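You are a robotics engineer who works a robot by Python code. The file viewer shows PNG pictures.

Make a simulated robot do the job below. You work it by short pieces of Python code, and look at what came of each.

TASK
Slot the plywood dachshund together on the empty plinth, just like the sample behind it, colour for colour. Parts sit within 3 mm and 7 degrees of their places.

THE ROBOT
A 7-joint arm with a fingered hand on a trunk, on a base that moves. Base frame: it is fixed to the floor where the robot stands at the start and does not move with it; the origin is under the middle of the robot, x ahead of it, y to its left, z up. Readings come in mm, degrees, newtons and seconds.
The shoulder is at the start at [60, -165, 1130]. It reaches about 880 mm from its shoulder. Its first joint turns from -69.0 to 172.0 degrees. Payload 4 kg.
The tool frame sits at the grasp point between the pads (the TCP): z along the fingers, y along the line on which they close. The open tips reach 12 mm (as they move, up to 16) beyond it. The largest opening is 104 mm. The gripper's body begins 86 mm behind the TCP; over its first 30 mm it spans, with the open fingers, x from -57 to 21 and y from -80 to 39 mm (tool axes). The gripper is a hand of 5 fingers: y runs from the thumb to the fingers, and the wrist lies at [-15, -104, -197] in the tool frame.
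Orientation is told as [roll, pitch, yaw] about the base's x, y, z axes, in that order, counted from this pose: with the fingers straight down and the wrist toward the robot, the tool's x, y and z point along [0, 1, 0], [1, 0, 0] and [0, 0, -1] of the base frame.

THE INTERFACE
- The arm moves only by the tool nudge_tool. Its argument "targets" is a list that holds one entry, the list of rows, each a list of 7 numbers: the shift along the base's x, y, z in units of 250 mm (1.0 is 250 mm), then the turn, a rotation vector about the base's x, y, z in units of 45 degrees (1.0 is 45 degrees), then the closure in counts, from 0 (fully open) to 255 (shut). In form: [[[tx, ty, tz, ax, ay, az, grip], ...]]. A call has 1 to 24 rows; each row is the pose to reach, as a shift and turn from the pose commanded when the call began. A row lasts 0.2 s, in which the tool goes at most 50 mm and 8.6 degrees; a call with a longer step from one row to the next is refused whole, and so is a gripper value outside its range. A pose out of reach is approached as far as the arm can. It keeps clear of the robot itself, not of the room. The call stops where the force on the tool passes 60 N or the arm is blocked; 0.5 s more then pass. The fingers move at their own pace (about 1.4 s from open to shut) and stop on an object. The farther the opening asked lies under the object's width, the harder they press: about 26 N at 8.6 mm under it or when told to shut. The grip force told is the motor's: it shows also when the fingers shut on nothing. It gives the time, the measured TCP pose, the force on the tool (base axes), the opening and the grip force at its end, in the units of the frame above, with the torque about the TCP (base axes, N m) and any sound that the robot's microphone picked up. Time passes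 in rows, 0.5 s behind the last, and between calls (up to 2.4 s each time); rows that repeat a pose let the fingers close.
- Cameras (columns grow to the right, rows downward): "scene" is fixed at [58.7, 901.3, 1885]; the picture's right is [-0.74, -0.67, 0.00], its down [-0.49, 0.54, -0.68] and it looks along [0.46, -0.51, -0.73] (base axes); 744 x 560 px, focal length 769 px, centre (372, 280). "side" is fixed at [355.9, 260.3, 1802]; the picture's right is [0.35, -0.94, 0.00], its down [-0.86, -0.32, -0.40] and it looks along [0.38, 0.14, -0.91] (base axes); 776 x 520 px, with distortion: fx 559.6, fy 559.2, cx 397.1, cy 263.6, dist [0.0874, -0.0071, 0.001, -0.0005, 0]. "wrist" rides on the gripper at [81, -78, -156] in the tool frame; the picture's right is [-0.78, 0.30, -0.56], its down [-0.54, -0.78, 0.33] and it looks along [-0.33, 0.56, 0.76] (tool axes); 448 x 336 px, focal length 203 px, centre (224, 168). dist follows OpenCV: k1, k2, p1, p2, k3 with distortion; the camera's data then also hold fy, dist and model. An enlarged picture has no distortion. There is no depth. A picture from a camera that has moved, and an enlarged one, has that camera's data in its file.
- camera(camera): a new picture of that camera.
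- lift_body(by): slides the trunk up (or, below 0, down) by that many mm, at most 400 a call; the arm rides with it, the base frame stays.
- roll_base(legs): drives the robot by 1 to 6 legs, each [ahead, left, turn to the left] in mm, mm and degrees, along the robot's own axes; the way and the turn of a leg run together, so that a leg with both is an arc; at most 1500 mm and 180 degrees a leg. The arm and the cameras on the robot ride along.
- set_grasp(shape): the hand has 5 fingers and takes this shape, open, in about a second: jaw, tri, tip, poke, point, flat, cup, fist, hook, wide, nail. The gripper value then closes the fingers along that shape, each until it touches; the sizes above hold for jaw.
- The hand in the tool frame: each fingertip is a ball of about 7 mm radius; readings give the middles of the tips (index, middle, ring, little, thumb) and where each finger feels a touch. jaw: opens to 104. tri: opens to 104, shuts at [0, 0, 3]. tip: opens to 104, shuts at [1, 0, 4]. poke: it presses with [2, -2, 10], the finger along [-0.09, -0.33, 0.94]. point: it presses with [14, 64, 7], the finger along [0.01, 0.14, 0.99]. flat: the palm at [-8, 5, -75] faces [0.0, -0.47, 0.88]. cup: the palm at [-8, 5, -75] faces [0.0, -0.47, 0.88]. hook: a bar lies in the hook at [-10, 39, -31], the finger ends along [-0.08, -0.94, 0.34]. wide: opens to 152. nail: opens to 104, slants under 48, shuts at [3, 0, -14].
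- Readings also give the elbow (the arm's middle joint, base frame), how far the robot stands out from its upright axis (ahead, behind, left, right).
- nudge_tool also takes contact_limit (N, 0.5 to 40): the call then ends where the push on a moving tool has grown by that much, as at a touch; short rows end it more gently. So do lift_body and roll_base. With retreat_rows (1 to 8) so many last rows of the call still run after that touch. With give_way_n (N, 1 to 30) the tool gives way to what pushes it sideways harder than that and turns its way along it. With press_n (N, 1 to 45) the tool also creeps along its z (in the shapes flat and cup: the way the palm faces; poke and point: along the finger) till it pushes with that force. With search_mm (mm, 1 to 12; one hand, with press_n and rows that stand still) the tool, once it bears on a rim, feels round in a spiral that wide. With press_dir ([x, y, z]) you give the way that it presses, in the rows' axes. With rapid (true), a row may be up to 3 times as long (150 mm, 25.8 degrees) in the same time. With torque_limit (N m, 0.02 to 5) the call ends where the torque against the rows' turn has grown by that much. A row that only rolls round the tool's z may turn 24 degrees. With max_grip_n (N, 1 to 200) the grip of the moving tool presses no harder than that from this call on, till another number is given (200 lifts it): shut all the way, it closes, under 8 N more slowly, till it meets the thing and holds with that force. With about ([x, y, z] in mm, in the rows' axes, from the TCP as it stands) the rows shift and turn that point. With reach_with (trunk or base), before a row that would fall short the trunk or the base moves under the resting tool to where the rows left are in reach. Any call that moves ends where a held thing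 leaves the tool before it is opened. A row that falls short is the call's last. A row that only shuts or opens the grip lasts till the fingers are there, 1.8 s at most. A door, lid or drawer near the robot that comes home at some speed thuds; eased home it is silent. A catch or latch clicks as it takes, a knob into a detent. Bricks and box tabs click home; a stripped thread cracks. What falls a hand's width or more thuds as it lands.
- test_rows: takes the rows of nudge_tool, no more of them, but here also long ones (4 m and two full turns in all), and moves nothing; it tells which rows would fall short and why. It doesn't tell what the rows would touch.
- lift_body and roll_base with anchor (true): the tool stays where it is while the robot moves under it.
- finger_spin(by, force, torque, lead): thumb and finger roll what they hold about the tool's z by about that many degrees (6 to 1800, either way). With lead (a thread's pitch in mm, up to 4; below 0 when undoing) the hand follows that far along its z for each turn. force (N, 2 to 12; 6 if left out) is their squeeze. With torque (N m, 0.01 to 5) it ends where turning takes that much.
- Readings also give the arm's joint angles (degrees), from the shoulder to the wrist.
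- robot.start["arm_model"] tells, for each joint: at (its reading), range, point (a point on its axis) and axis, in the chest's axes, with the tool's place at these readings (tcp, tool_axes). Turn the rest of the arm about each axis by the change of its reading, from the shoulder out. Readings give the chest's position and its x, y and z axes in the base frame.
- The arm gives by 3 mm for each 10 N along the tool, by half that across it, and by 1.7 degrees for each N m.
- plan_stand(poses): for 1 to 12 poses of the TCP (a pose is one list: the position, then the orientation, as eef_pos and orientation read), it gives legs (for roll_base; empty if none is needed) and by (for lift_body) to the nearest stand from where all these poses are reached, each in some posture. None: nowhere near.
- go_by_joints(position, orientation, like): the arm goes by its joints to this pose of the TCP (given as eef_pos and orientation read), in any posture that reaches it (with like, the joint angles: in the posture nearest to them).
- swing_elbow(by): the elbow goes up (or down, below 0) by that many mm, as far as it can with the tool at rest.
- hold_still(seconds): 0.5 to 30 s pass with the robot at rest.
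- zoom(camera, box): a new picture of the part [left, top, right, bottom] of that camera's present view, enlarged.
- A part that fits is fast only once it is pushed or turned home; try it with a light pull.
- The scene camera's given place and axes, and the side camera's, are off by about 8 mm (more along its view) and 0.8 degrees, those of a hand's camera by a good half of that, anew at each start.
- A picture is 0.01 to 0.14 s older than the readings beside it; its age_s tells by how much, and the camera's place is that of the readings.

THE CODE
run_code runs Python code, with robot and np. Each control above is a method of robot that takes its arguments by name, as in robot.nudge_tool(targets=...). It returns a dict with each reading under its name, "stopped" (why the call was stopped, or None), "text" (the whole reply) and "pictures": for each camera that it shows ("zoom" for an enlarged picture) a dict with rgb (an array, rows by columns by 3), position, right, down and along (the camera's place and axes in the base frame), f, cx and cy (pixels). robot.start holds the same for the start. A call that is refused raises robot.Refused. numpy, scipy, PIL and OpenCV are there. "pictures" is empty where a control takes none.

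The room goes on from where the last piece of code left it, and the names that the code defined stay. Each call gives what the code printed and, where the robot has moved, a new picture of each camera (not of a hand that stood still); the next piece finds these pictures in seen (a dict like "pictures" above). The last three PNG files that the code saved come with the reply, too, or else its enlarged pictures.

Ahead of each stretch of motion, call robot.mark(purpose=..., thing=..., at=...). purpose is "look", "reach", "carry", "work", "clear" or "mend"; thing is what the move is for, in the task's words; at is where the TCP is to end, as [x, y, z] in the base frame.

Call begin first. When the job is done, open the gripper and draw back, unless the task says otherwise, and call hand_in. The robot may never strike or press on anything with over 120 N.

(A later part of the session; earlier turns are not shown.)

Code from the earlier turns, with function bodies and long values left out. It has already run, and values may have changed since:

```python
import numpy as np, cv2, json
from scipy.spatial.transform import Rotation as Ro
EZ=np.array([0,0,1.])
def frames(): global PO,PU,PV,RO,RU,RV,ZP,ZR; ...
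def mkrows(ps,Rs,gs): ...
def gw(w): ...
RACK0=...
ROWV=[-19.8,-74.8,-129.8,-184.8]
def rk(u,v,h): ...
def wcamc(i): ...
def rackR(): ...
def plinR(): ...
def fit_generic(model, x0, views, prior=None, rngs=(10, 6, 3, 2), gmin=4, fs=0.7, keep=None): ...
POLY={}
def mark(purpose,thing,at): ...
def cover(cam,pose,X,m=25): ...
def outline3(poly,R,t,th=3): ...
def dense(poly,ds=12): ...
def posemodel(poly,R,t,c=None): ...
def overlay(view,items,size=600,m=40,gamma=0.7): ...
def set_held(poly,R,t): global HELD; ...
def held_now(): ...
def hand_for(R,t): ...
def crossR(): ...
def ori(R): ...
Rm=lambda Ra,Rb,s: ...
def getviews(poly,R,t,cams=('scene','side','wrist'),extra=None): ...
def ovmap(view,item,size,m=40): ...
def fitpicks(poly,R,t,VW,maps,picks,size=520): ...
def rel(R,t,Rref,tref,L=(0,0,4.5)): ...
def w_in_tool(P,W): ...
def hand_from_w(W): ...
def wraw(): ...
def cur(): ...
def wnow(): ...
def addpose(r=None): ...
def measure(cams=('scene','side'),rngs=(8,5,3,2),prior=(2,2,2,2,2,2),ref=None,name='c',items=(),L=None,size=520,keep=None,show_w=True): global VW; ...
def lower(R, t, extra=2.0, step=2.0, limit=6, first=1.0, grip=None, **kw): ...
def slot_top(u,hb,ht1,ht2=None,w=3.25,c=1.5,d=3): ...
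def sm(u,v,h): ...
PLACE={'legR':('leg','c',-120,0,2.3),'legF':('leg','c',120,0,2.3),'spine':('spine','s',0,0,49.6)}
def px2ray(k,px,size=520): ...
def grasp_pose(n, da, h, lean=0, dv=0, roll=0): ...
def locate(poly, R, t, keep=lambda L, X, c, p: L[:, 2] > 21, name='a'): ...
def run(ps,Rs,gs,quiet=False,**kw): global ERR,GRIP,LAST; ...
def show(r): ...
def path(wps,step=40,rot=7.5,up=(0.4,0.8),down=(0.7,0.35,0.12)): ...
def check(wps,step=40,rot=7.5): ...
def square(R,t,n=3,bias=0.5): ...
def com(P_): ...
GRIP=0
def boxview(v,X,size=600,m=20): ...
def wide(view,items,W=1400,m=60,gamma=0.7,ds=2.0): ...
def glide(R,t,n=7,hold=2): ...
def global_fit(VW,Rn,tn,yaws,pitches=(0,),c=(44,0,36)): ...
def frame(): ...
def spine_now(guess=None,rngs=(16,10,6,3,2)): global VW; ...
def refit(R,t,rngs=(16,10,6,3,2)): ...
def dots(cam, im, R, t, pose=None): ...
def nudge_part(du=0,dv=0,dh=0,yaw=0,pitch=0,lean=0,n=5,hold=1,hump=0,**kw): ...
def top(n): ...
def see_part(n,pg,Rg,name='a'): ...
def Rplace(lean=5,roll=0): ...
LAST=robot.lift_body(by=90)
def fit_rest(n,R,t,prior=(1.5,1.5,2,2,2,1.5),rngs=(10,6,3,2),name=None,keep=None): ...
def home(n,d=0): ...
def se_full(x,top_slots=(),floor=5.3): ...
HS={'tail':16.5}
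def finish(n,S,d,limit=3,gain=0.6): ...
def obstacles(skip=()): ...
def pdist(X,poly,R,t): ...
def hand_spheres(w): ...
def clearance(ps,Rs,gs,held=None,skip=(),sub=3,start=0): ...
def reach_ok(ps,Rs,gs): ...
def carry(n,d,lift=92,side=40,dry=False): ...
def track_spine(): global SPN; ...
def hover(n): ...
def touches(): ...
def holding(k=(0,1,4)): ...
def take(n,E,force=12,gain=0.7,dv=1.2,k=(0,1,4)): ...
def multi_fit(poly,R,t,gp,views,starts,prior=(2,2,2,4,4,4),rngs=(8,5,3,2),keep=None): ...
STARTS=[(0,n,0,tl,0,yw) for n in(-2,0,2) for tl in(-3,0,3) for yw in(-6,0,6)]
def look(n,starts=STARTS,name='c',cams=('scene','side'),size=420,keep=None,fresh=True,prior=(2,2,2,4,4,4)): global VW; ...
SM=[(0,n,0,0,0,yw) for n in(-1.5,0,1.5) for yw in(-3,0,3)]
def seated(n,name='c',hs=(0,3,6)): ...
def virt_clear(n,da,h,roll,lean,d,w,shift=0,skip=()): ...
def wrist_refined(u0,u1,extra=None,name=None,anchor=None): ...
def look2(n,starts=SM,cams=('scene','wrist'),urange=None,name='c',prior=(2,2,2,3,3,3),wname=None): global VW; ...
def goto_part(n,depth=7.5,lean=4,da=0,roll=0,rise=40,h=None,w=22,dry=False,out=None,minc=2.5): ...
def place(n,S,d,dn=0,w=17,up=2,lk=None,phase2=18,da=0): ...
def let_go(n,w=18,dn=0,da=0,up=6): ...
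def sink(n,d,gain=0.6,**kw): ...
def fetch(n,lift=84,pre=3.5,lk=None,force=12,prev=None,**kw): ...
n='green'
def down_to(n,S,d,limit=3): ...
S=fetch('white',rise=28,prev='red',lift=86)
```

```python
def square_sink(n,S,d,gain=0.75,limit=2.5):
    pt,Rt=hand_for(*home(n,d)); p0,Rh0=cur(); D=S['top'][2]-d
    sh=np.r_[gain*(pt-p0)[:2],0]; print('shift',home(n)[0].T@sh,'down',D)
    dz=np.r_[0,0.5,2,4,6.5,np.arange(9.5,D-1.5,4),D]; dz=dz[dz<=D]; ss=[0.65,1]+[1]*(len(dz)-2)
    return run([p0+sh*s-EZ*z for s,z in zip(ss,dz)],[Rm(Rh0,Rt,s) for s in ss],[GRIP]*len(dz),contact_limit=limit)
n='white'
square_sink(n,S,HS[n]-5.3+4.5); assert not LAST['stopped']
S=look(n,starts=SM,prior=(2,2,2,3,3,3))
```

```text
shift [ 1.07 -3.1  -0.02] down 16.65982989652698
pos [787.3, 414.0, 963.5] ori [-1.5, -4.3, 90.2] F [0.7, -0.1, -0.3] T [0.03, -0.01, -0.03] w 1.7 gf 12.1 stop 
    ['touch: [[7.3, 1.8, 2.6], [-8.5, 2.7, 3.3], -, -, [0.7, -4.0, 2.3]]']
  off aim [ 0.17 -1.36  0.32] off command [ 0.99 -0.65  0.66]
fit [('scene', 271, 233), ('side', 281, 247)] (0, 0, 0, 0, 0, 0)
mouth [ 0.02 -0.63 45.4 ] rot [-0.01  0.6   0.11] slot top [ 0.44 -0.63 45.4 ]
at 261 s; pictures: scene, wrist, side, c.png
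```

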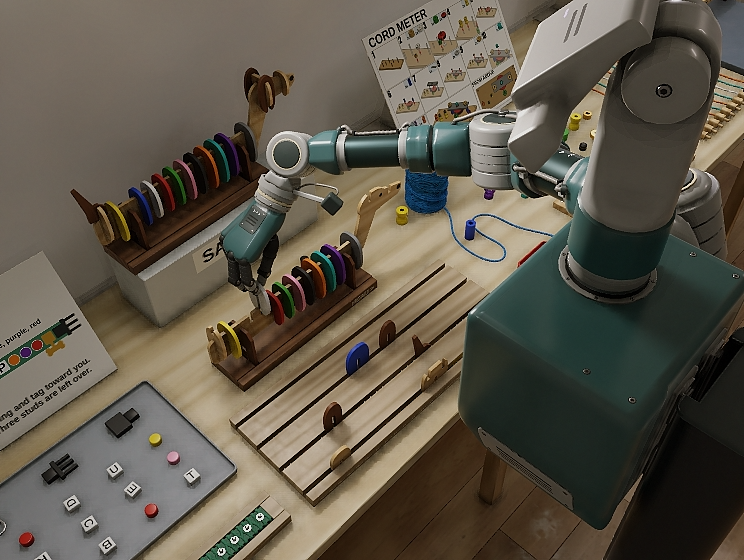

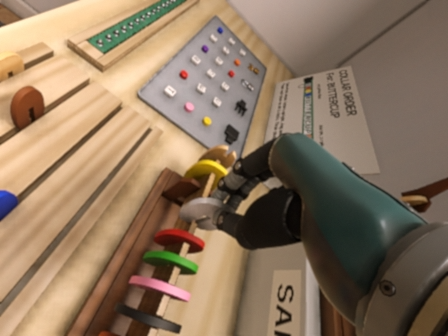

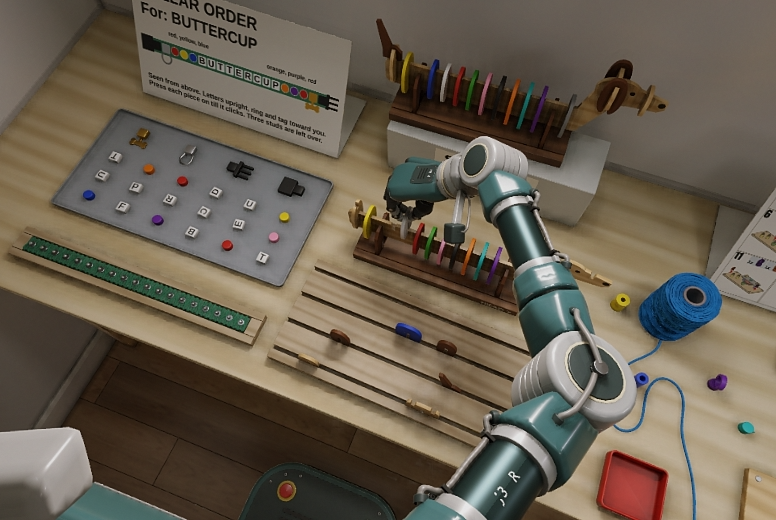

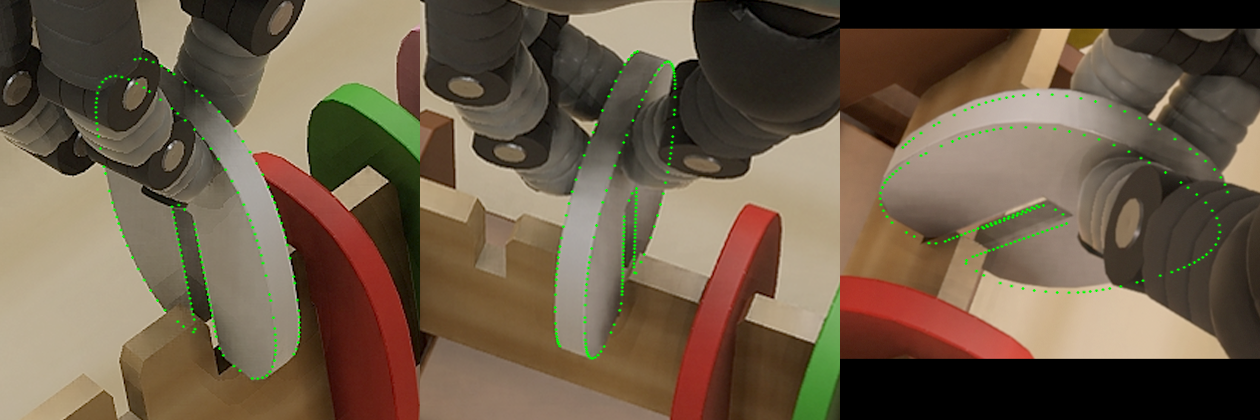

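```python
down_to('white',S,8); let_go('white',w=18,dn=3.5,up=6)
S=fetch('blue',rise=28,prev='white',lift=86)
```

```text
pos [788.5, 415.1, 934.8] ori [-1.5, -4.4, 90.1] F [-0.2, -0.3, 1.3] T [0.01, 0.02, -0.01] w 3.1 gf 11.5 stop stopped in row 10: the force on the tool changed by as much as was ask
    ['touch: [[9.2, 2.2, 3.5], [-9.3, 1.8, 3.3], -, -, [0.1, -3.8, 3.1]]']
  off aim [0.47 1.96 9.52] off command [0. 0. 0.]
Traceback (most recent call last):
  File "code110", line 1, in <module>
    down_to('white',S,8); let_go('white',w=18,dn=3.5,up=6)
    ~~~~~~~^^^^^^^^^^^^^
  File "code107", line 3, in down_to
    run([p0-EZ*z for z in dz],[Rh0]*len(dz),[GRIP]*len(dz),contact_limit=limit); assert not LAST['stopped'] and LAST['force'][2]<2.5
                                                                                        ^^^^^^^^^^^^^^^^^^^^^^^^^^^^^^^^^^^^^^^^^^^^
AssertionError
at 264 s; pictures: scene, wrist, side
```

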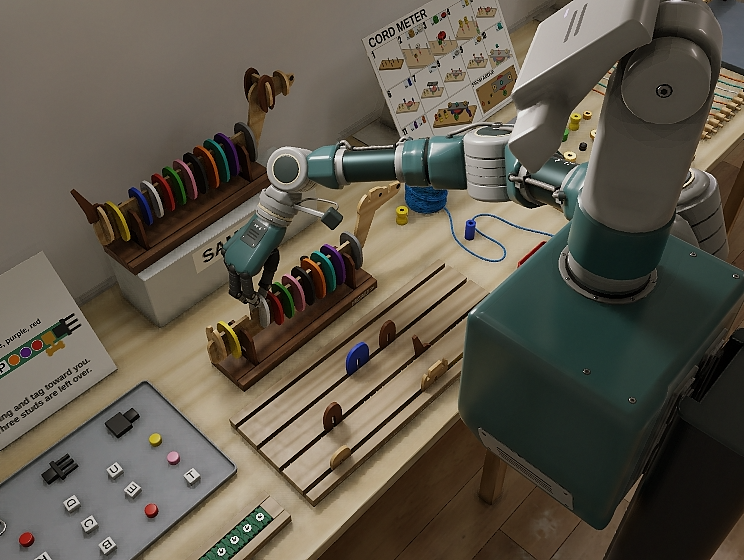

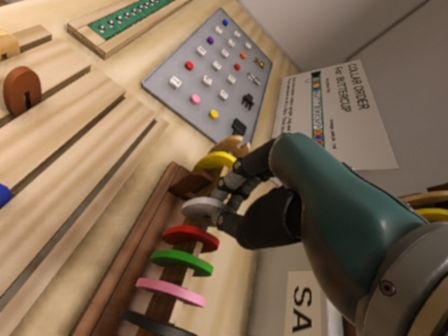

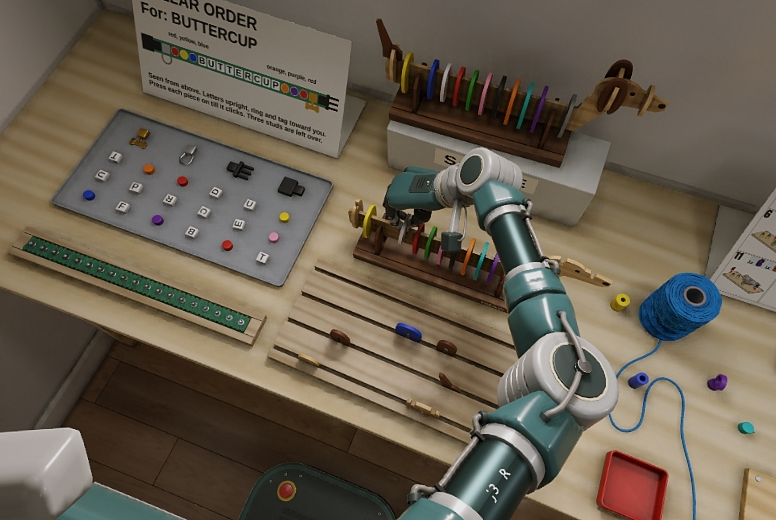

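```python
S=look('white',starts=STARTS,size=520)
```

```text
fit [('scene', 254, 208), ('side', 170, 158)] (0, 2, 0, 0, 0, -6)
mouth [ 0.17  6.29 17.79] rot [4.7  0.95 0.4 ] slot top [ 0.85  3.01 17.65]
at 264 s; pictures: c.png
```

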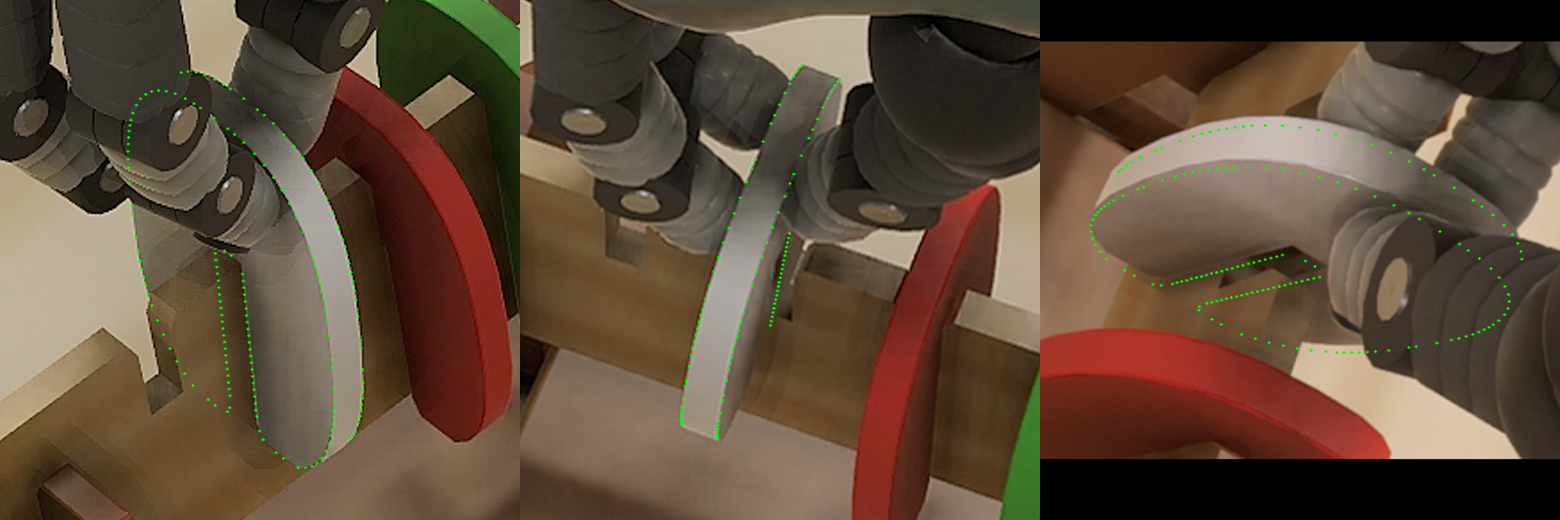

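```python
n='white'
pt,Rt=hand_for(*home(n,20.6)); p0,Rh0=cur(); print(home(n)[0].T@(pt-p0))
mark('mend','white rib',pt)
run([p0+1.8*EZ+0.2*np.r_[(pt-p0)[:2],0],pt],[Rm(Rh0,Rt,0.3),Rt],[GRIP]*2)
S=look(n,starts=STARTS,size=520)
```

```text
[-1.27 -0.86  2.88]
pos [786.1, 414.4, 937.4] ori [-2.5, 0.3, 89.7] F [-0.4, -0.5, -0.8] T [0.02, 0.01, 0.02] w 3.1 gf 12.1 stop 
    ['touch: [[8.7, 2.2, 2.8], [-9.1, 1.4, 2.5], -, -, [-0.1, -3.9, 2.3]]']
  off aim [-0.19  0.04  0.27] off command [-0.19  0.04  0.27]
fit [('scene', 237, 207), ('side', 262, 195)] (0, 0, 0, -3, 0, 0)
mouth [ 0.42  0.13 20.  ] rot [ 0.83 -0.83  0.06] slot top [-0.16 -0.45 20.  ]
at 265 s; pictures: scene, wrist, side, c.png
```

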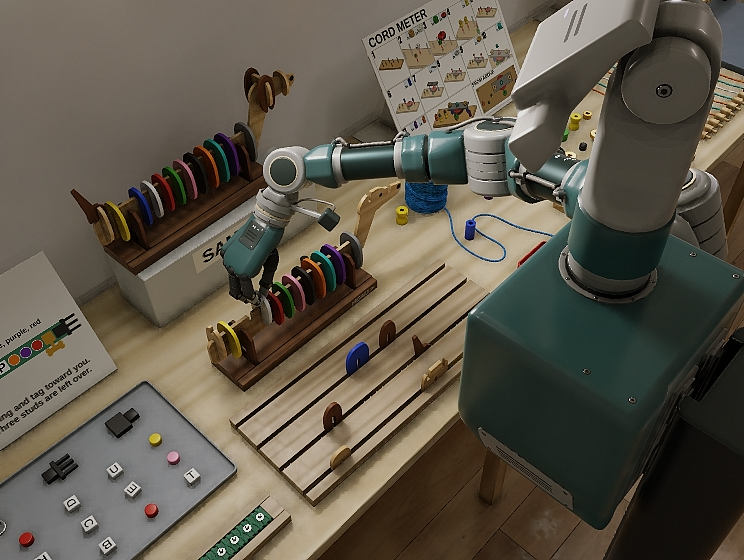

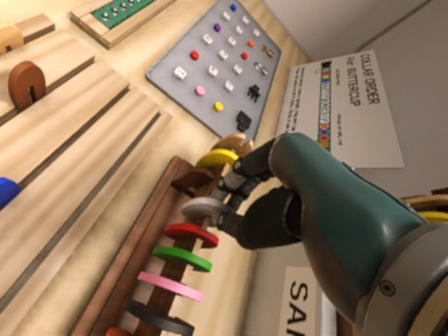

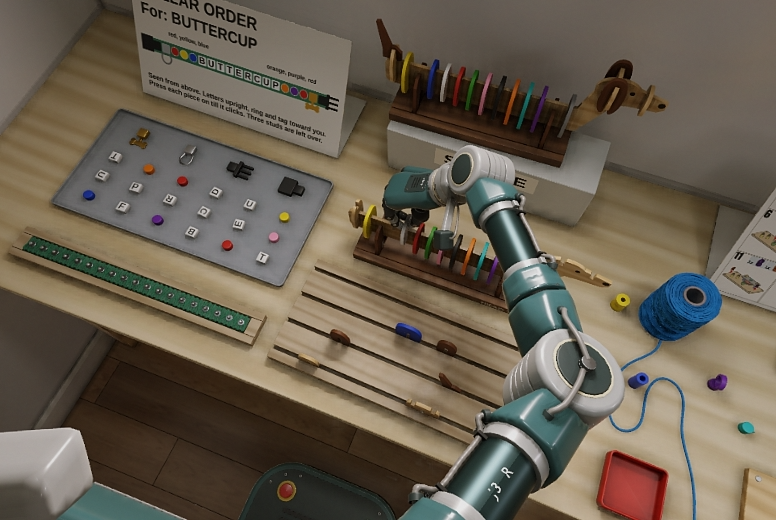

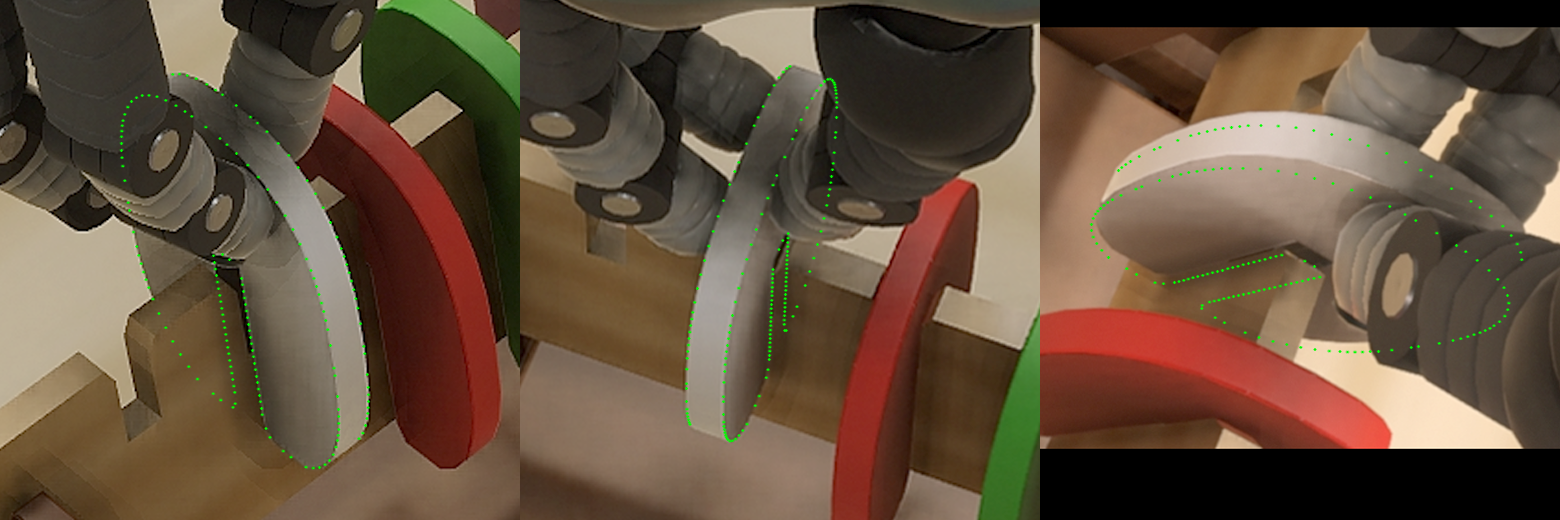

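```python
mark('carry','white rib',hand_for(*home('white',0))[0])
finish('white',S,8); assert not LAST['stopped'] and LAST['force'][2]<2.5
let_go('white',w=18,dn=3.5,up=6)
S=fetch('blue',rise=28,prev='white',lift=86)
```

```text
shift 0 down 12.0
pos [787.4, 413.4, 925.0] ori [-2.4, 0.1, 89.8] F [0.5, -0.1, 0.2] T [0.0, -0.04, -0.03] w 3.1 gf 12.1 stop 
    ['touch: [[8.5, 2.1, 2.4], [-8.7, 2.2, 3.0], -, -, [0.0, -4.6, 3.7]]']
  off aim [-0.6  -2.55 -1.55] off command [-0.79 -2.52 -1.28]
pos [785.2, 417.8, 930.5] ori [-2.4, 0.1, 89.8] F [0.2, 0.0, 0.0] T [-0.01, -0.01, -0.01] w 15.0 gf 0.2 stop 
  off aim [-0.03  1.61 -0.35] off command [-0.82 -0.91 -1.63]
[[8.6, 14.4, 3.1], [-8.9, 14.7, 4.4], [-24.8, -5.7, -64.0], [-36.8, -6.6, -69.1], [-0.7, -16.4, 2.7]]
clearance [(('hand', 'blue'), (7.0, 16)), (('hand', 'red'), (11.7, 1)), (('hand', 'white'), (14.2, 1)), (('hand', 'spine'), (22.9, 1))]
18 rows
pos [628.1, 349.6, 871.2] ori [0.2, -3.8, -2.6] F [0.4, 0.7, 0.3] T [0.02, -0.02, 0.01] w 21.0 gf 0.0 stop 
  off aim [ 1.09 -0.41 -0.2 ] off command [ 0.28 -1.32 -1.83]
seen off [0.36 0.68 0.5 ] [('wrist', 209, 120)] hand off the grasp (u,v,h) [ 0.01  1.41 -0.41]
spine rest [ 0.08  0.21 -0.01 -0.02 -0.   -0.06] [('scene', 1332, 1035), ('side', 1529, 952)]
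spine now [array([-0.31,  0.65, -0.34]), array([-0.31,  0.25,  0.34])]
white seated off [ 0.01  0.06 -0.37] [ 0.15 -0.11  0.07] [('scene', 249, 221), ('side', 271, 227)]
pos [628.1, 349.5, 871.3] ori [0.2, -3.8, -2.6] F [0.11, 0.04, 0.18] T [0.02, 0.0, -0.01] w 2.0 gf 12.2 stop 
    ['touch: [[8.2, 1.5, 3.2], [-7.7, 2.1, 3.6], -, -, [-0.1, -4.5, 2.9]]']
  off aim [-0.1  -0.12  0.11] off command [ 0.18 -1.44 -1.72]
[[8.3, 6.4, 3.9], [-8.0, 5.7, 2.9], [-24.4, -7.0, -61.1], [-35.9, -8.4, -66.2], [-0.3, -9.6, 2.9]] grip point on part [ 0.1   1.35 69.33]
clearance [(('part', 'spine'), (6.7, 17)), (('part', 'white'), (18.0, 17)), (('part', 'leg'), (25.1, 17)), (('part', 'earA'), (34.5, 2))]
18 rows
pos [789.3, 438.8, 982.0] ori [-0.5, -4.0, 85.4] F [0.2, -0.8, -0.2] T [-0.01, 0.0, -0.02] w 2.7 gf 11.5 stop 
    ['touch: [[7.7, 1.0, 4.3], [-7.2, 2.4, 3.7], -, -, [0.1, -4.7, 2.9]]']
  off aim [-0.11 -0.59 -0.42] off command [ 0.07 -2.03 -2.15]
[[8.3, 6.4, 3.9], [-8.2, 7.3, 2.8], [-24.9, -3.7, -64.9], [-37.0, -4.2, -70.9], [0.5, -9.6, 2.0]]
fit [('scene', 273, 242), ('side', 282, 263)] (0, 0, 0, -3, 0, -6)
mouth [-5.21  0.07 67.32] rot [ 0.16  4.36 -2.17] slot top [-2.05 -0.1  67.2 ]
at 277 s; pictures: scene, wrist, side, b.png, c.png
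```

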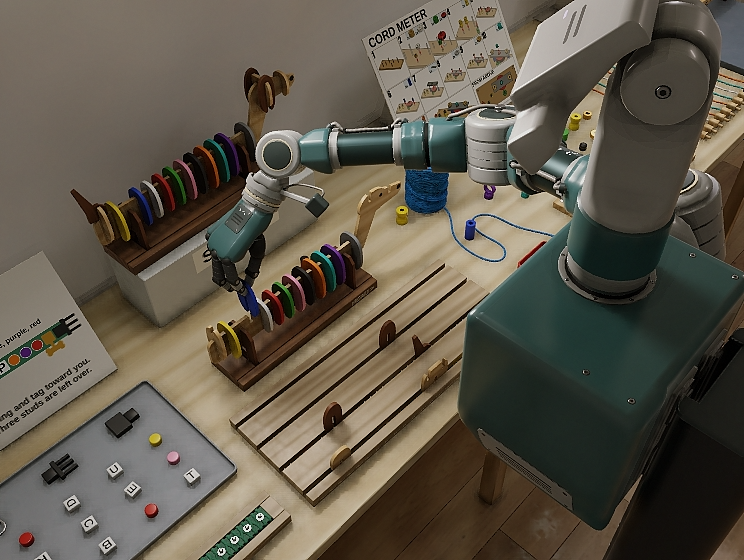

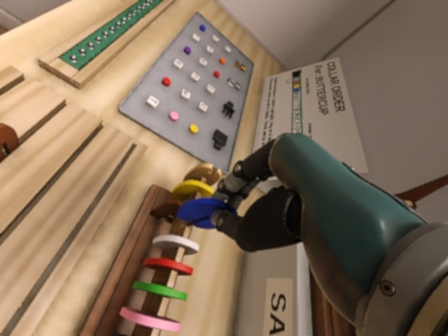

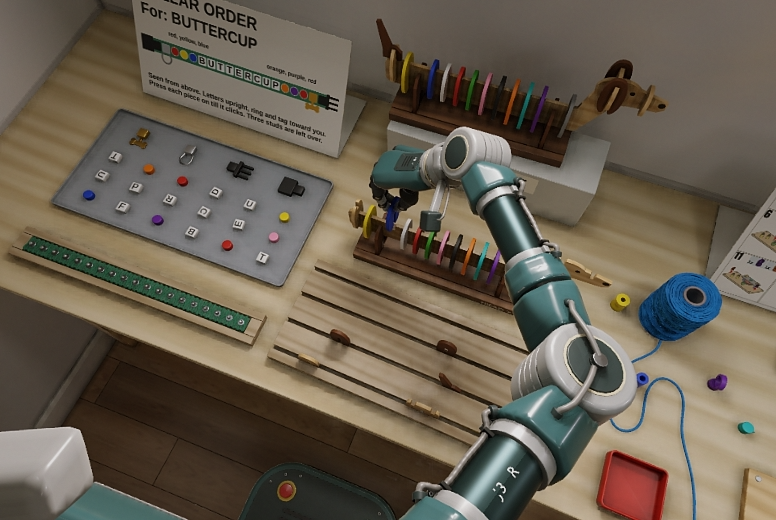

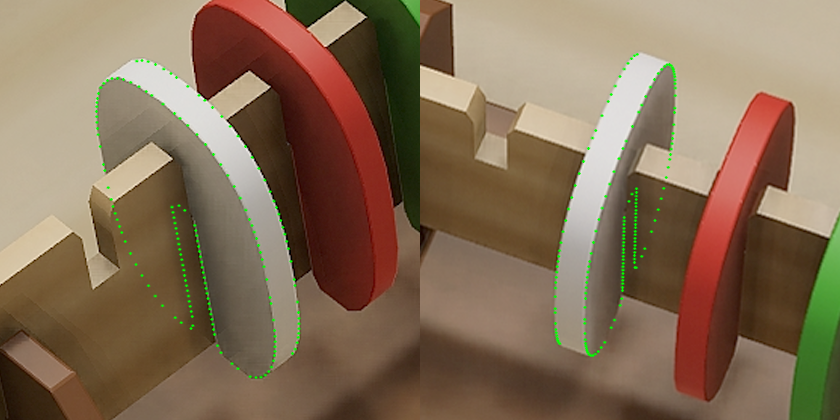

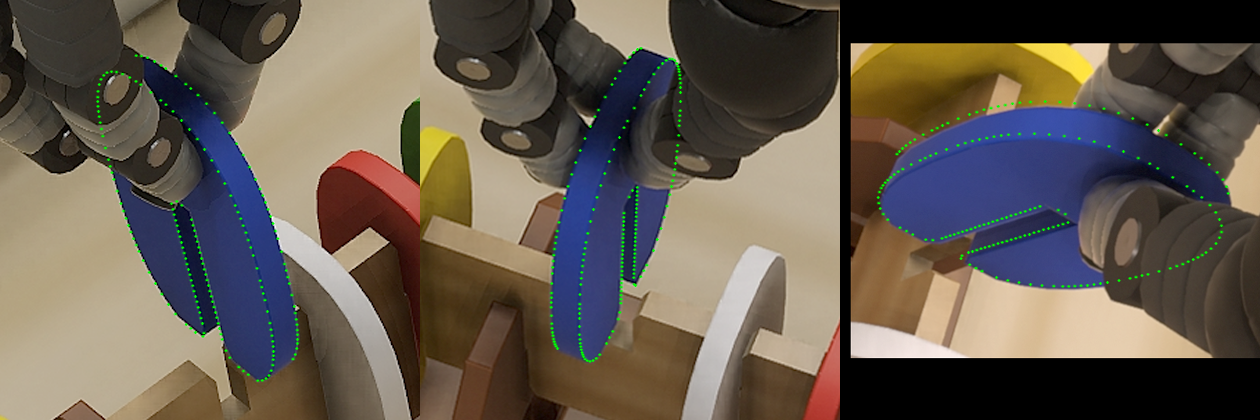

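```python
place('blue',S,8,dn=3.5,w=18,up=6)
for n in ['muzzle','bar','earA','earB','tail']: print(n,PLACE[n][1:],HS[n],top(n),RACK0[n]); print(np.round(POLY[n],1).tolist())
print(np.round(POLY['spine'][POLY['spine'][:,0]>140],1).tolist())
```

```text
shift [ 0.35  0.05 -0.  ]
pos [786.9, 439.4, 938.0] ori [-4.9, -3.7, 87.8] F [0.4, -0.2, -0.7] T [0.01, -0.01, -0.01] w 2.5 gf 11.8 stop 
    ['touch: [[8.0, 0.3, 4.1], [-9.3, 1.8, 2.4], -, -, [-0.1, -4.0, 2.7]]']
  off aim [-0.54 -0.96  0.64] off command [-0.47 -2.98 -1.51]
fit [('scene', 207, 180), ('side', 257, 212)] (0, -1.5, 0, 0, 0, -3)
mouth [-0.66 -1.95 22.  ] rot [-1.27  0.61  0.69] slot top [-0.22 -1.03 21.98]
shift 0.33000000000000007 down 13.98
pos [788.0, 438.1, 923.8] ori [-4.9, -3.7, 87.8] F [0.6, 0.3, 0.6] T [0.01, 0.02, -0.03] w 2.6 gf 12.0 stop 
    ['touch: [[7.7, 1.0, 3.7], [-8.6, 1.7, 2.6], -, -, [0.6, -4.9, 2.9]]']
  off aim [0.22 0.76 0.78] off command [-0.24 -2.23 -0.73]
pos [788.7, 441.8, 927.7] ori [-5.0, -3.6, 87.9] F [0.3, -0.3, 0.6] T [0.0, -0.02, 0.0] w 14.6 gf 0.2 stop 
  off aim [ 0.12  0.94 -1.41] off command [-0.12 -1.29 -2.14]
[[8.2, 13.5, 3.7], [-9.3, 14.0, 4.9], [-24.7, -6.6, -62.9], [-37.7, -6.0, -70.5], [0.0, -16.7, 3.3]]
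muzzle ('c', 244.85, 0, np.float64(133.94181339932533)) 27.65818660067466 51.71325247394904 (-180, 3)
[[9.6, 5.3], [11.2, 6.2], [12.6, 7.2], [13.8, 8.4], [14.9, 9.8], [15.9, 11.4], [16.8, 13.1], [17.5, 15.0], [18.1, 17.1], [18.5, 19.4], [18.8, 22.0], [18.9, 25.0], [19.0, 29.7], [18.8, 32.9], [18.6, 35.6], [18.1, 37.9], [17.6, 40.0], [16.9, 42.0], [16.1, 43.7], [15.1, 45.3], [14.0, 46.7], [12.8, 48.0], [11.4, 49.0], [9.9, 49.9], [8.2, 50.6], [6.4, 51.2], [4.3, 51.5], [1.9, 51.7], [-1.9, 51.7], [-4.3, 51.5], [-6.4, 51.2], [-8.2, 50.6], [-9.9, 49.9], [-11.4, 49.0], [-12.8, 48.0], [-14.0, 46.7], [-15.1, 45.3], [-16.1, 43.7], [-16.9, 42.0], [-17.6, 40.0], [-18.1, 37.9], [-18.6, 35.6], [-18.8, 32.9], [-19.0, 29.7], [-18.9, 25.0], [-18.8, 22.0], [-18.5, 19.4], [-18.1, 17.1], [-17.5, 15.0], [-16.8, 13.1], [-15.9, 11.4], [-14.9, 9.8], [-13.8, 8.4], [-12.6, 7.2], [-11.2, 6.2], [-9.6, 5.3], [-4.8, 5.3], [-3.2, 8.3], [-3.2, 27.7], [3.2, 27.7], [3.2, 8.3], [4.8, 5.3]]
bar ('c', 192.95, 0, np.float64(141.22868434201337)) 31.371315657986614 59.40210718470733 (36, 3)
[[18.0, 5.3], [20.1, 6.1], [21.9, 7.1], [23.6, 8.3], [25.0, 9.7], [26.3, 11.2], [27.4, 13.0], [28.2, 15.0], [29.0, 17.2], [29.5, 19.8], [29.8, 23.0], [30.0, 27.2], [30.0, 36.1], [29.8, 40.2], [29.5, 43.3], [28.9, 45.9], [28.2, 48.2], [27.3, 50.1], [26.2, 51.9], [25.0, 53.4], [23.5, 54.8], [22.8, 55.3], [21.2, 52.3], [21.2, 40.0], [14.8, 40.0], [14.8, 55.8], [13.2, 58.8], [12.6, 58.9], [9.3, 59.2], [4.8, 59.4], [-4.8, 59.4], [-9.3, 59.2], [-12.6, 58.9], [-13.2, 58.8], [-14.8, 55.8], [-14.8, 40.0], [-21.2, 40.0], [-21.2, 52.3], [-22.8, 55.3], [-23.5, 54.8], [-25.0, 53.4], [-26.2, 51.9], [-27.3, 50.1], [-28.2, 48.2], [-28.9, 45.9], [-29.5, 43.3], [-29.8, 40.2], [-30.0, 36.1], [-30.0, 27.2], [-29.8, 23.0], [-29.5, 19.8], [-29.0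, 17.2], [-28.2, 15.0], [-27.4, 13.0], [-26.3, 11.2], [-25.0, 9.7], [-23.6, 8.3], [-21.9, 7.1], [-20.1, 6.1], [-18.0, 5.3], [-4.8, 5.3], [-3.2, 8.3], [-3.2, 31.4], [3.2, 31.4], [3.2, 8.3], [4.8, 5.3]]
earA ('s', 192.95, 18, np.float64(131.74118200802735)) 49.48750233398602 77.24408340463313 (36, 1)
[[7.5, 5.3], [9.1, 6.7], [10.6, 8.3], [11.9, 10.3], [13.2, 12.6], [14.3, 15.1], [15.2, 17.9], [16.1, 21.0], [16.7, 24.2], [17.3, 27.8], [17.6, 31.6], [17.9, 35.7], [17.9, 41.0], [17.8, 45.7], [17.6, 49.7], [17.2, 53.4], [16.6, 56.9], [15.9, 60.1], [15.0, 63.1], [14.0, 65.8], [12.9, 68.3], [11.6, 70.5], [10.2, 72.4], [8.7, 74.0], [7.1, 75.3], [5.3, 76.3], [3.4, 76.9], [1.3, 77.2], [-1.3, 77.2], [-3.4, 76.9], [-5.3, 76.3], [-7.1, 75.3], [-8.7, 74.0], [-10.2, 72.4], [-11.6, 70.5], [-12.9, 68.3], [-14.0, 65.8], [-15.0, 63.1], [-15.9, 60.1], [-16.6, 56.9], [-17.2, 53.4], [-17.6, 49.7], [-17.8, 45.7], [-17.9, 41.0], [-17.9, 35.7], [-17.6, 31.6], [-17.3, 27.8], [-16.7, 24.2], [-16.1, 21.0], [-15.2, 17.9], [-14.3, 15.1], [-13.2, 12.6], [-11.9, 10.3], [-10.6, 8.3], [-9.1, 6.7], [-7.5, 5.3], [-4.8, 5.3], [-3.2, 8.3], [-3.2, 49.5], [3.2, 49.5], [3.2, 8.3], [4.8, 5.3]]
earB ('s', 192.95, -18, np.float64(131.72857356581437)) 49.50011077619901 77.05745959860087 (-144, 2)
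[[7.8, 5.3], [9.4, 6.6], [10.9, 8.3], [12.2, 10.2], [13.4, 12.4], [14.4, 14.9], [15.3, 17.6], [16.1, 20.6], [16.8, 23.8], [17.3, 27.4], [17.6, 31.2], [17.8, 35.5], [17.9, 41.3], [17.8, 46.1], [17.5, 50.2], [17.1, 54.0], [16.6, 57.4], [15.9, 60.6], [15.0, 63.5], [14.1, 66.1], [13.0, 68.5], [11.7, 70.6], [10.4, 72.4], [8.9, 74.0], [7.3, 75.2], [5.5, 76.1], [3.6, 76.7], [1.4, 77.1], [-1.4, 77.1], [-3.6, 76.7], [-5.5, 76.1], [-7.3, 75.2], [-8.9, 74.0], [-10.4, 72.4], [-11.7, 70.6], [-13.0, 68.5], [-14.1, 66.1], [-15.0, 63.5], [-15.9, 60.6], [-16.6, 57.4], [-17.1, 54.0], [-17.5, 50.2], [-17.8, 46.1], [-17.9, 41.3], [-17.8, 35.5], [-17.6, 31.2], [-17.3, 27.4], [-16.8, 23.8], [-16.1, 20.6], [-15.3, 17.6], [-14.4, 14.9], [-13.4, 12.4], [-12.2, 10.2], [-10.9, 8.3], [-9.4, 6.6], [-7.8, 5.3], [-4.8, 5.3], [-3.2, 8.3], [-3.2, 49.5], [3.2, 49.5], [3.2, 8.3], [4.8, 5.3]]
tail ('s', -168, 0, np.float64(106.69644855698391)) 16.5 79.6 (72, 2)
[[-21.0, 4.5], [-4.8, 4.5], [-3.2, 7.5], [-3.2, 16.5], [3.2, 16.5], [3.2, 7.5], [4.8, 4.5], [13.0, 4.5], [13.0, 22.7], [2.0, 32.7], [-4.7, 32.7], [-24.5, 79.6], [-30.5, 77.7], [-21.0, 24.0]]
[[157.1, 4.7], [164.1, 6.5], [168.6, 11.0], [170.1, 17.0], [170.1, 22.5], [173.4, 22.5], [207.7, 92.0], [217.6, 92.2], [221.1, 94.0], [267.1, 96.3], [275.9, 104.0], [275.9, 118.0], [249.6, 124.7], [248.1, 121.7], [248.1, 112.0], [241.6, 112.0], [241.6, 124.5], [239.9, 127.6], [230.4, 130.0], [229.4, 131.8], [223.1, 136.3], [215.1, 139.8], [206.1, 141.6], [197.8, 141.7], [196.2, 138.7], [196.2, 123.0], [189.7, 123.0], [189.7, 137.0], [188.1, 140.0], [182.1, 138.0], [175.6, 134.3], [170.6, 129.6], [167.3, 122.5], [166.3, 113.0], [167.3, 107.0], [154.1, 60.7], [148.8, 60.7], [147.2, 57.7], [147.2, 42.7], [140.8, 42.7], [140.8, 57.7]]
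at 283 s; pictures: scene, wrist, side, b.png
```

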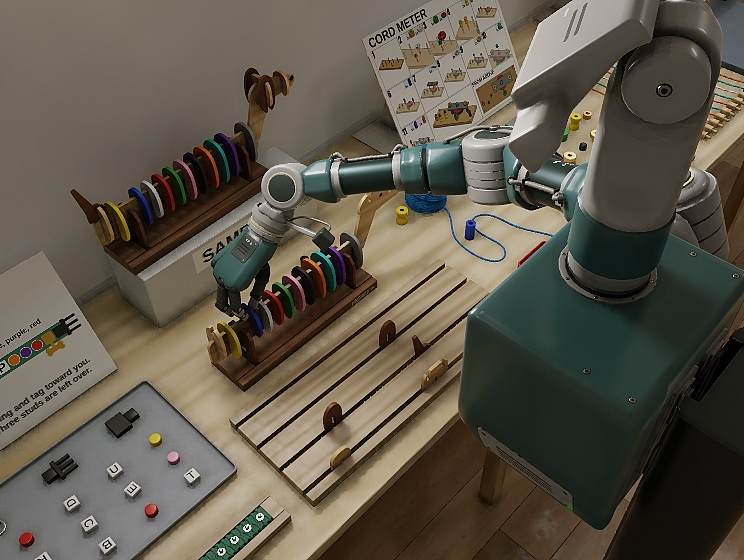

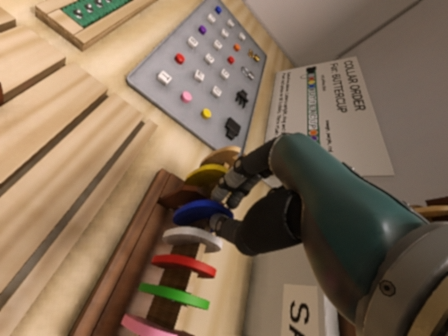

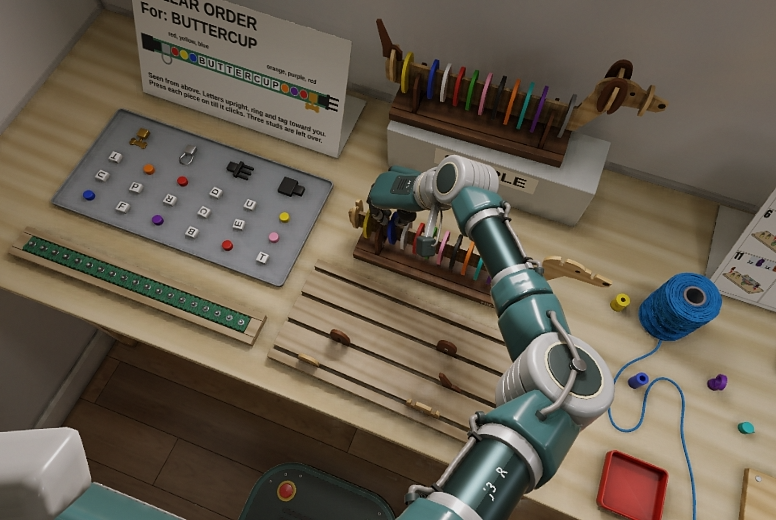

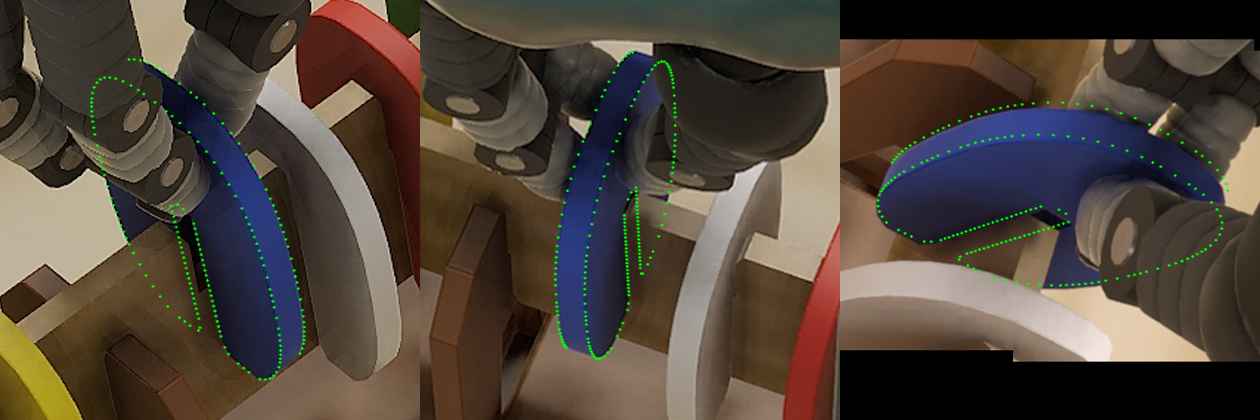

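```python
for n,dep in (('muzzle',7),('bar',7)):
  for roll in (0,-8,-15):
    for d in (5,7,9):
        print(n,roll,d,[virt_clear(n,0,top(n)-dep,roll,4,d+up,w,shift=sh) for w,sh,up in ((4,0,0),(12,0,2),(18,0,6))])
```

```text
muzzle 0 5 [((0.2, 'spine', [-9.0, 19.0, -3.0]), [5.8, 4.9, 7.0]), ((0.2, 'spine', [9.0, 11.0, 4.0]), [5.8, 4.9, 7.0]), ((1.4, 'spine', [9.0, 14.0, 4.0]), [5.8, 4.9, 7.0])]
muzzle 0 7 [((1.4, 'spine', [-9.0, 16.0, -2.0]), [5.8, 4.9, 7.0]), ((1.4, 'spine', [9.0, 11.0, 4.0]), [5.8, 4.9, 7.0]), ((2.7, 'spine', [9.0, 14.0, 4.0]), [5.8, 4.9, 7.0])]
muzzle 0 9 [((2.8, 'spine', [-9.0, 16.0, -2.0]), [5.8, 4.9, 7.0]), ((2.6, 'spine', [9.0, 11.0, 4.0]), [5.8, 4.9, 7.0]), ((4.0, 'spine', [9.0, 14.0, 4.0]), [5.8, 4.9, 7.0])]
muzzle -8 5 [((-0.6, 'spine', [9.0, 7.0, 4.0]), [6.8, 3.9, 7.0]), ((-0.6, 'spine', [9.0, 11.0, 4.0]), [6.8, 3.9, 7.0]), ((0.5, 'spine', [9.0, 14.0, 4.0]), [6.8, 3.9, 7.0])]
muzzle -8 7 [((0.6, 'spine', [9.0, 7.0, 4.0]), [6.8, 3.9, 7.0]), ((0.5, 'spine', [9.0, 11.0, 4.0]), [6.8, 3.9, 7.0]), ((1.7, 'spine', [9.0, 14.0, 4.0]), [6.8, 3.9, 7.0])]
muzzle -8 9 [((2.1, 'spine', [9.0, 7.0, 4.0]), [6.8, 3.9, 7.0]), ((1.7, 'spine', [9.0, 11.0, 4.0]), [6.8, 3.9, 7.0]), ((3.0, 'spine', [9.0, 14.0, 4.0]), [6.8, 3.9, 7.0])]
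muzzle -15 5 [((-1.4, 'spine', [9.0, 7.0, 4.0]), [7.8, 3.1, 7.0]), ((-1.2, 'spine', [9.0, 11.0, 4.0]), [7.8, 3.1, 7.0]), ((-0.3, 'spine', [9.0, 14.0, 4.0]), [7.8, 3.1, 7.0])]
muzzle -15 7 [((-0.4, 'spine', [9.0, 7.0, 4.0]), [7.8, 3.1, 7.0]), ((-0.4, 'spine', [9.0, 11.0, 4.0]), [7.8, 3.1, 7.0]), ((0.8, 'spine', [9.0, 14.0, 4.0]), [7.8, 3.1, 7.0])]
muzzle -15 9 [((1.0, 'spine', [9.0, 7.0, 4.0]), [7.8, 3.1, 7.0]), ((0.8, 'spine', [9.0, 11.0, 4.0]), [7.8, 3.1, 7.0]), ((2.1, 'spine', [9.0, 14.0, 4.0]), [7.8, 3.1, 7.0])]
bar 0 5 [((-2.4, 'spine', [0.0, -10.0, 4.0]), [5.9, 5.8, 7.0]), ((-0.6, 'spine', [0.0, -14.0, 4.0]), [5.9, 5.8, 7.0]), ((3.5, 'spine', [0.0, -18.0, 4.0]), [5.9, 5.8, 7.0])]
bar 0 7 [((-0.4, 'spine', [0.0, -10.0, 4.0]), [5.9, 5.8, 7.0]), ((1.4, 'spine', [0.0, -14.0, 4.0]), [5.9, 5.8, 7.0]), ((5.5, 'spine', [0.0, -18.0, 4.0]), [5.9, 5.8, 7.0])]
bar 0 9 [((1.6, 'spine', [0.0, -10.0, 4.0]), [5.9, 5.8, 7.0]), ((3.4, 'spine', [0.0, -14.0, 4.0]), [5.9, 5.8, 7.0]), ((7.5, 'spine', [0.0, -18.0, 4.0]), [5.9, 5.8, 7.0])]
bar -8 5 [((-2.3, 'spine', [0.0, -10.0, 4.0]), [6.2, 5.6, 7.0]), ((-0.6, 'spine', [0.0, -14.0, 4.0]), [6.2, 5.6, 7.0]), ((3.5, 'spine', [0.0, -18.0, 4.0]), [6.2, 5.6, 7.0])]
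bar -8 7 [((-0.3, 'spine', [0.0, -10.0, 4.0]), [6.2, 5.6, 7.0]), ((1.4, 'spine', [0.0, -14.0, 4.0]), [6.2, 5.6, 7.0]), ((5.5, 'spine', [0.0, -18.0, 4.0]), [6.2, 5.6, 7.0])]
bar -8 9 [((1.7, 'spine', [0.0, -10.0, 4.0]), [6.2, 5.6, 7.0]), ((3.4, 'spine', [0.0, -14.0, 4.0]), [6.2, 5.6, 7.0]), ((7.5, 'spine', [0.0, -18.0, 4.0]), [6.2, 5.6, 7.0])]
bar -15 5 [((-2.3, 'spine', [0.0, -10.0, 4.0]), [6.5, 4.5, 7.0]), ((-0.5, 'spine', [0.0, -14.0, 4.0]), [6.5, 4.5, 7.0]), ((3.6, 'spine', [0.0, -18.0, 4.0]), [6.5, 4.5, 7.0])]
bar -15 7 [((-0.3, 'spine', [0.0, -10.0, 4.0]), [6.5, 4.5, 7.0]), ((1.5, 'spine', [0.0, -14.0, 4.0]), [6.5, 4.5, 7.0]), ((5.5, 'spine', [0.0, -18.0, 4.0]), [6.5, 4.5, 7.0])]
bar -15 9 [((1.7, 'spine', [0.0, -10.0, 4.0]), [6.5, 4.5, 7.0]), ((3.5, 'spine', [0.0, -14.0, 4.0]), [6.5, 4.5, 7.0]), ((7.5, 'spine', [0.0, -18.0, 4.0]), [6.5, 4.5, 7.0])]
at 283 s; pictures: none, as the robot has not moved
```

```python
def virt_place(n,da,h,roll,lean,d,dv=1.5):
    pg,Rg=grasp_pose(n,da,h,lean=lean,roll=roll,dv=dv); u0,row=RACK0[n]; R,t=rackR(),rk(u0,ROWV[row],0)
    HR,Ht=Rg.T@R,Rg.T@(t-pg); Rp,tp=home(n,d); Rh=Rp@HR.T; return pg,Rg,tp-Rh@Ht,Rh
for n,dh in (('muzzle',46),('bar',51)):
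  for roll in (0,-6,-12):
    for yaw in (0,5):
      pg,Rg,p,Rh=virt_place(n,0,top(n)-7,roll,4,dh); Rh=Ro.from_rotvec(np.radians(yaw)*EZ).as_matrix()@Rh
      ps=[cur()[0]+30*EZ,pg+60*EZ,pg,pg+80*EZ,p-40*PV+10*EZ,p,p-(dh-8)*EZ]; Rs=[cur()[1],Rg,Rg,Rg,Rh,Rh,Rh]
      t=robot.test_rows(targets=[mkrows(ps,Rs,[200]*7)])['text']
      print(n,roll,yaw,p,ori(Rh),[l for l in t.split('\n') if not l.startswith('fingertips')])
```

```text
muzzle 0 0 [ 781.81   99.39 1027.75] [-0.44 -3.84 88.86] ['every row is in reach']
muzzle 0 5 [ 781.81   99.39 1027.75] [-0.44 -3.84 93.86] ['every row is in reach']
muzzle -6 0 [ 781.49   99.4  1027.73] [-6.44 -3.84 88.86] ['every row is in reach']
muzzle -6 5 [ 781.49   99.4  1027.73] [-6.44 -3.84 93.86] ['every row is in reach']
muzzle -12 0 [ 781.18   99.41 1027.68] [-12.44  -3.84  88.86] ['every row is in reach']
muzzle -12 5 [ 781.18   99.41 1027.68] [-12.44  -3.84  93.86] ['every row is in reach']
bar 0 0 [ 782.72  151.34 1047.57] [-0.44 -3.84 88.86] ['every row is in reach']
bar 0 5 [ 782.72  151.34 1047.57] [-0.44 -3.84 93.86] ['every row is in reach']
bar -6 0 [ 782.4   151.35 1047.55] [-6.44 -3.84 88.86] ['every row is in reach']
bar -6 5 [ 782.4   151.35 1047.55] [-6.44 -3.84 93.86] ['every row is in reach']
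bar -12 0 [ 782.09  151.36 1047.5 ] [-12.44  -3.84  88.86] ['every row is in reach']
bar -12 5 [ 782.09  151.36 1047.5 ] [-12.44  -3.84  93.86] ['every row is in reach']
at 283 s; pictures: scene, wrist, side
```

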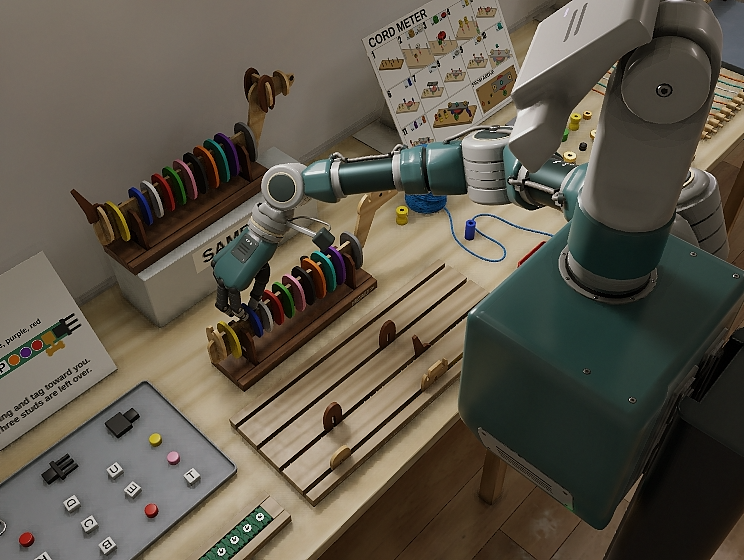

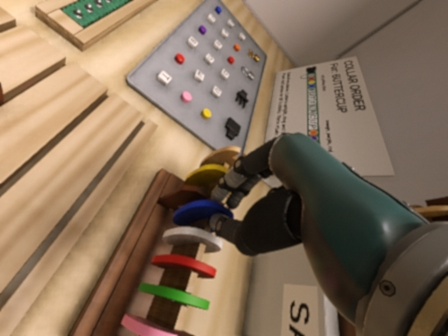

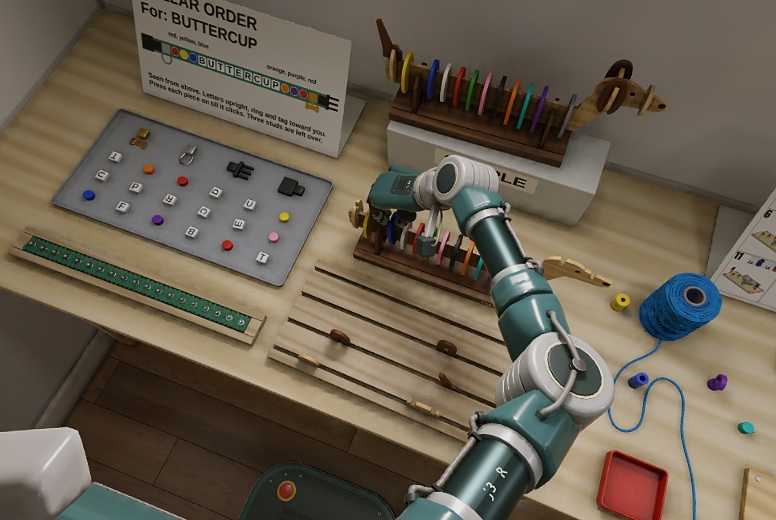

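```python
n='muzzle'
G=goto_part(n,depth=7,rise=28); E=see_part(n,*G,name='a'); track_spine(); seated('blue',name='b')
```

```text
clearance [(('hand', 'muzzle'), (7.0, 16)), (('hand', 'blue'), (9.3, 1)), (('hand', 'white'), (10.4, 1)), (('hand', 'earB'), (11.7, 17))]
18 rows
pos [523.1, 497.0, 849.6] ori [0.3, -4.0, -2.5] F [-0.4, -0.4, -0.1] T [0.03, 0.02, -0.01] w 21.7 gf 0.1 stop 
  off aim [-0.74 -1.88  1.87] off command [-0.86 -3.17 -0.28]
seen off [ 0.18  0.33 -0.66] [('wrist', 112, 75)] hand off the grasp (u,v,h) [1.72 0.03 2.83]
spine rest [ 0.07 -0.06 -0.05 -0.03  0.01  0.03] [('scene', 1302, 976), ('side', 1466, 916)]
spine now [array([-0.24,  0.53, -0.37]), array([-0.24,  0.26,  0.27])]
blue seated off [-0.22  0.    0.13] [0.15 0.35 0.23] [('scene', 239, 219), ('side', 258, 224)]
at 287 s; pictures: scene, wrist, side, a.png, b.png
```

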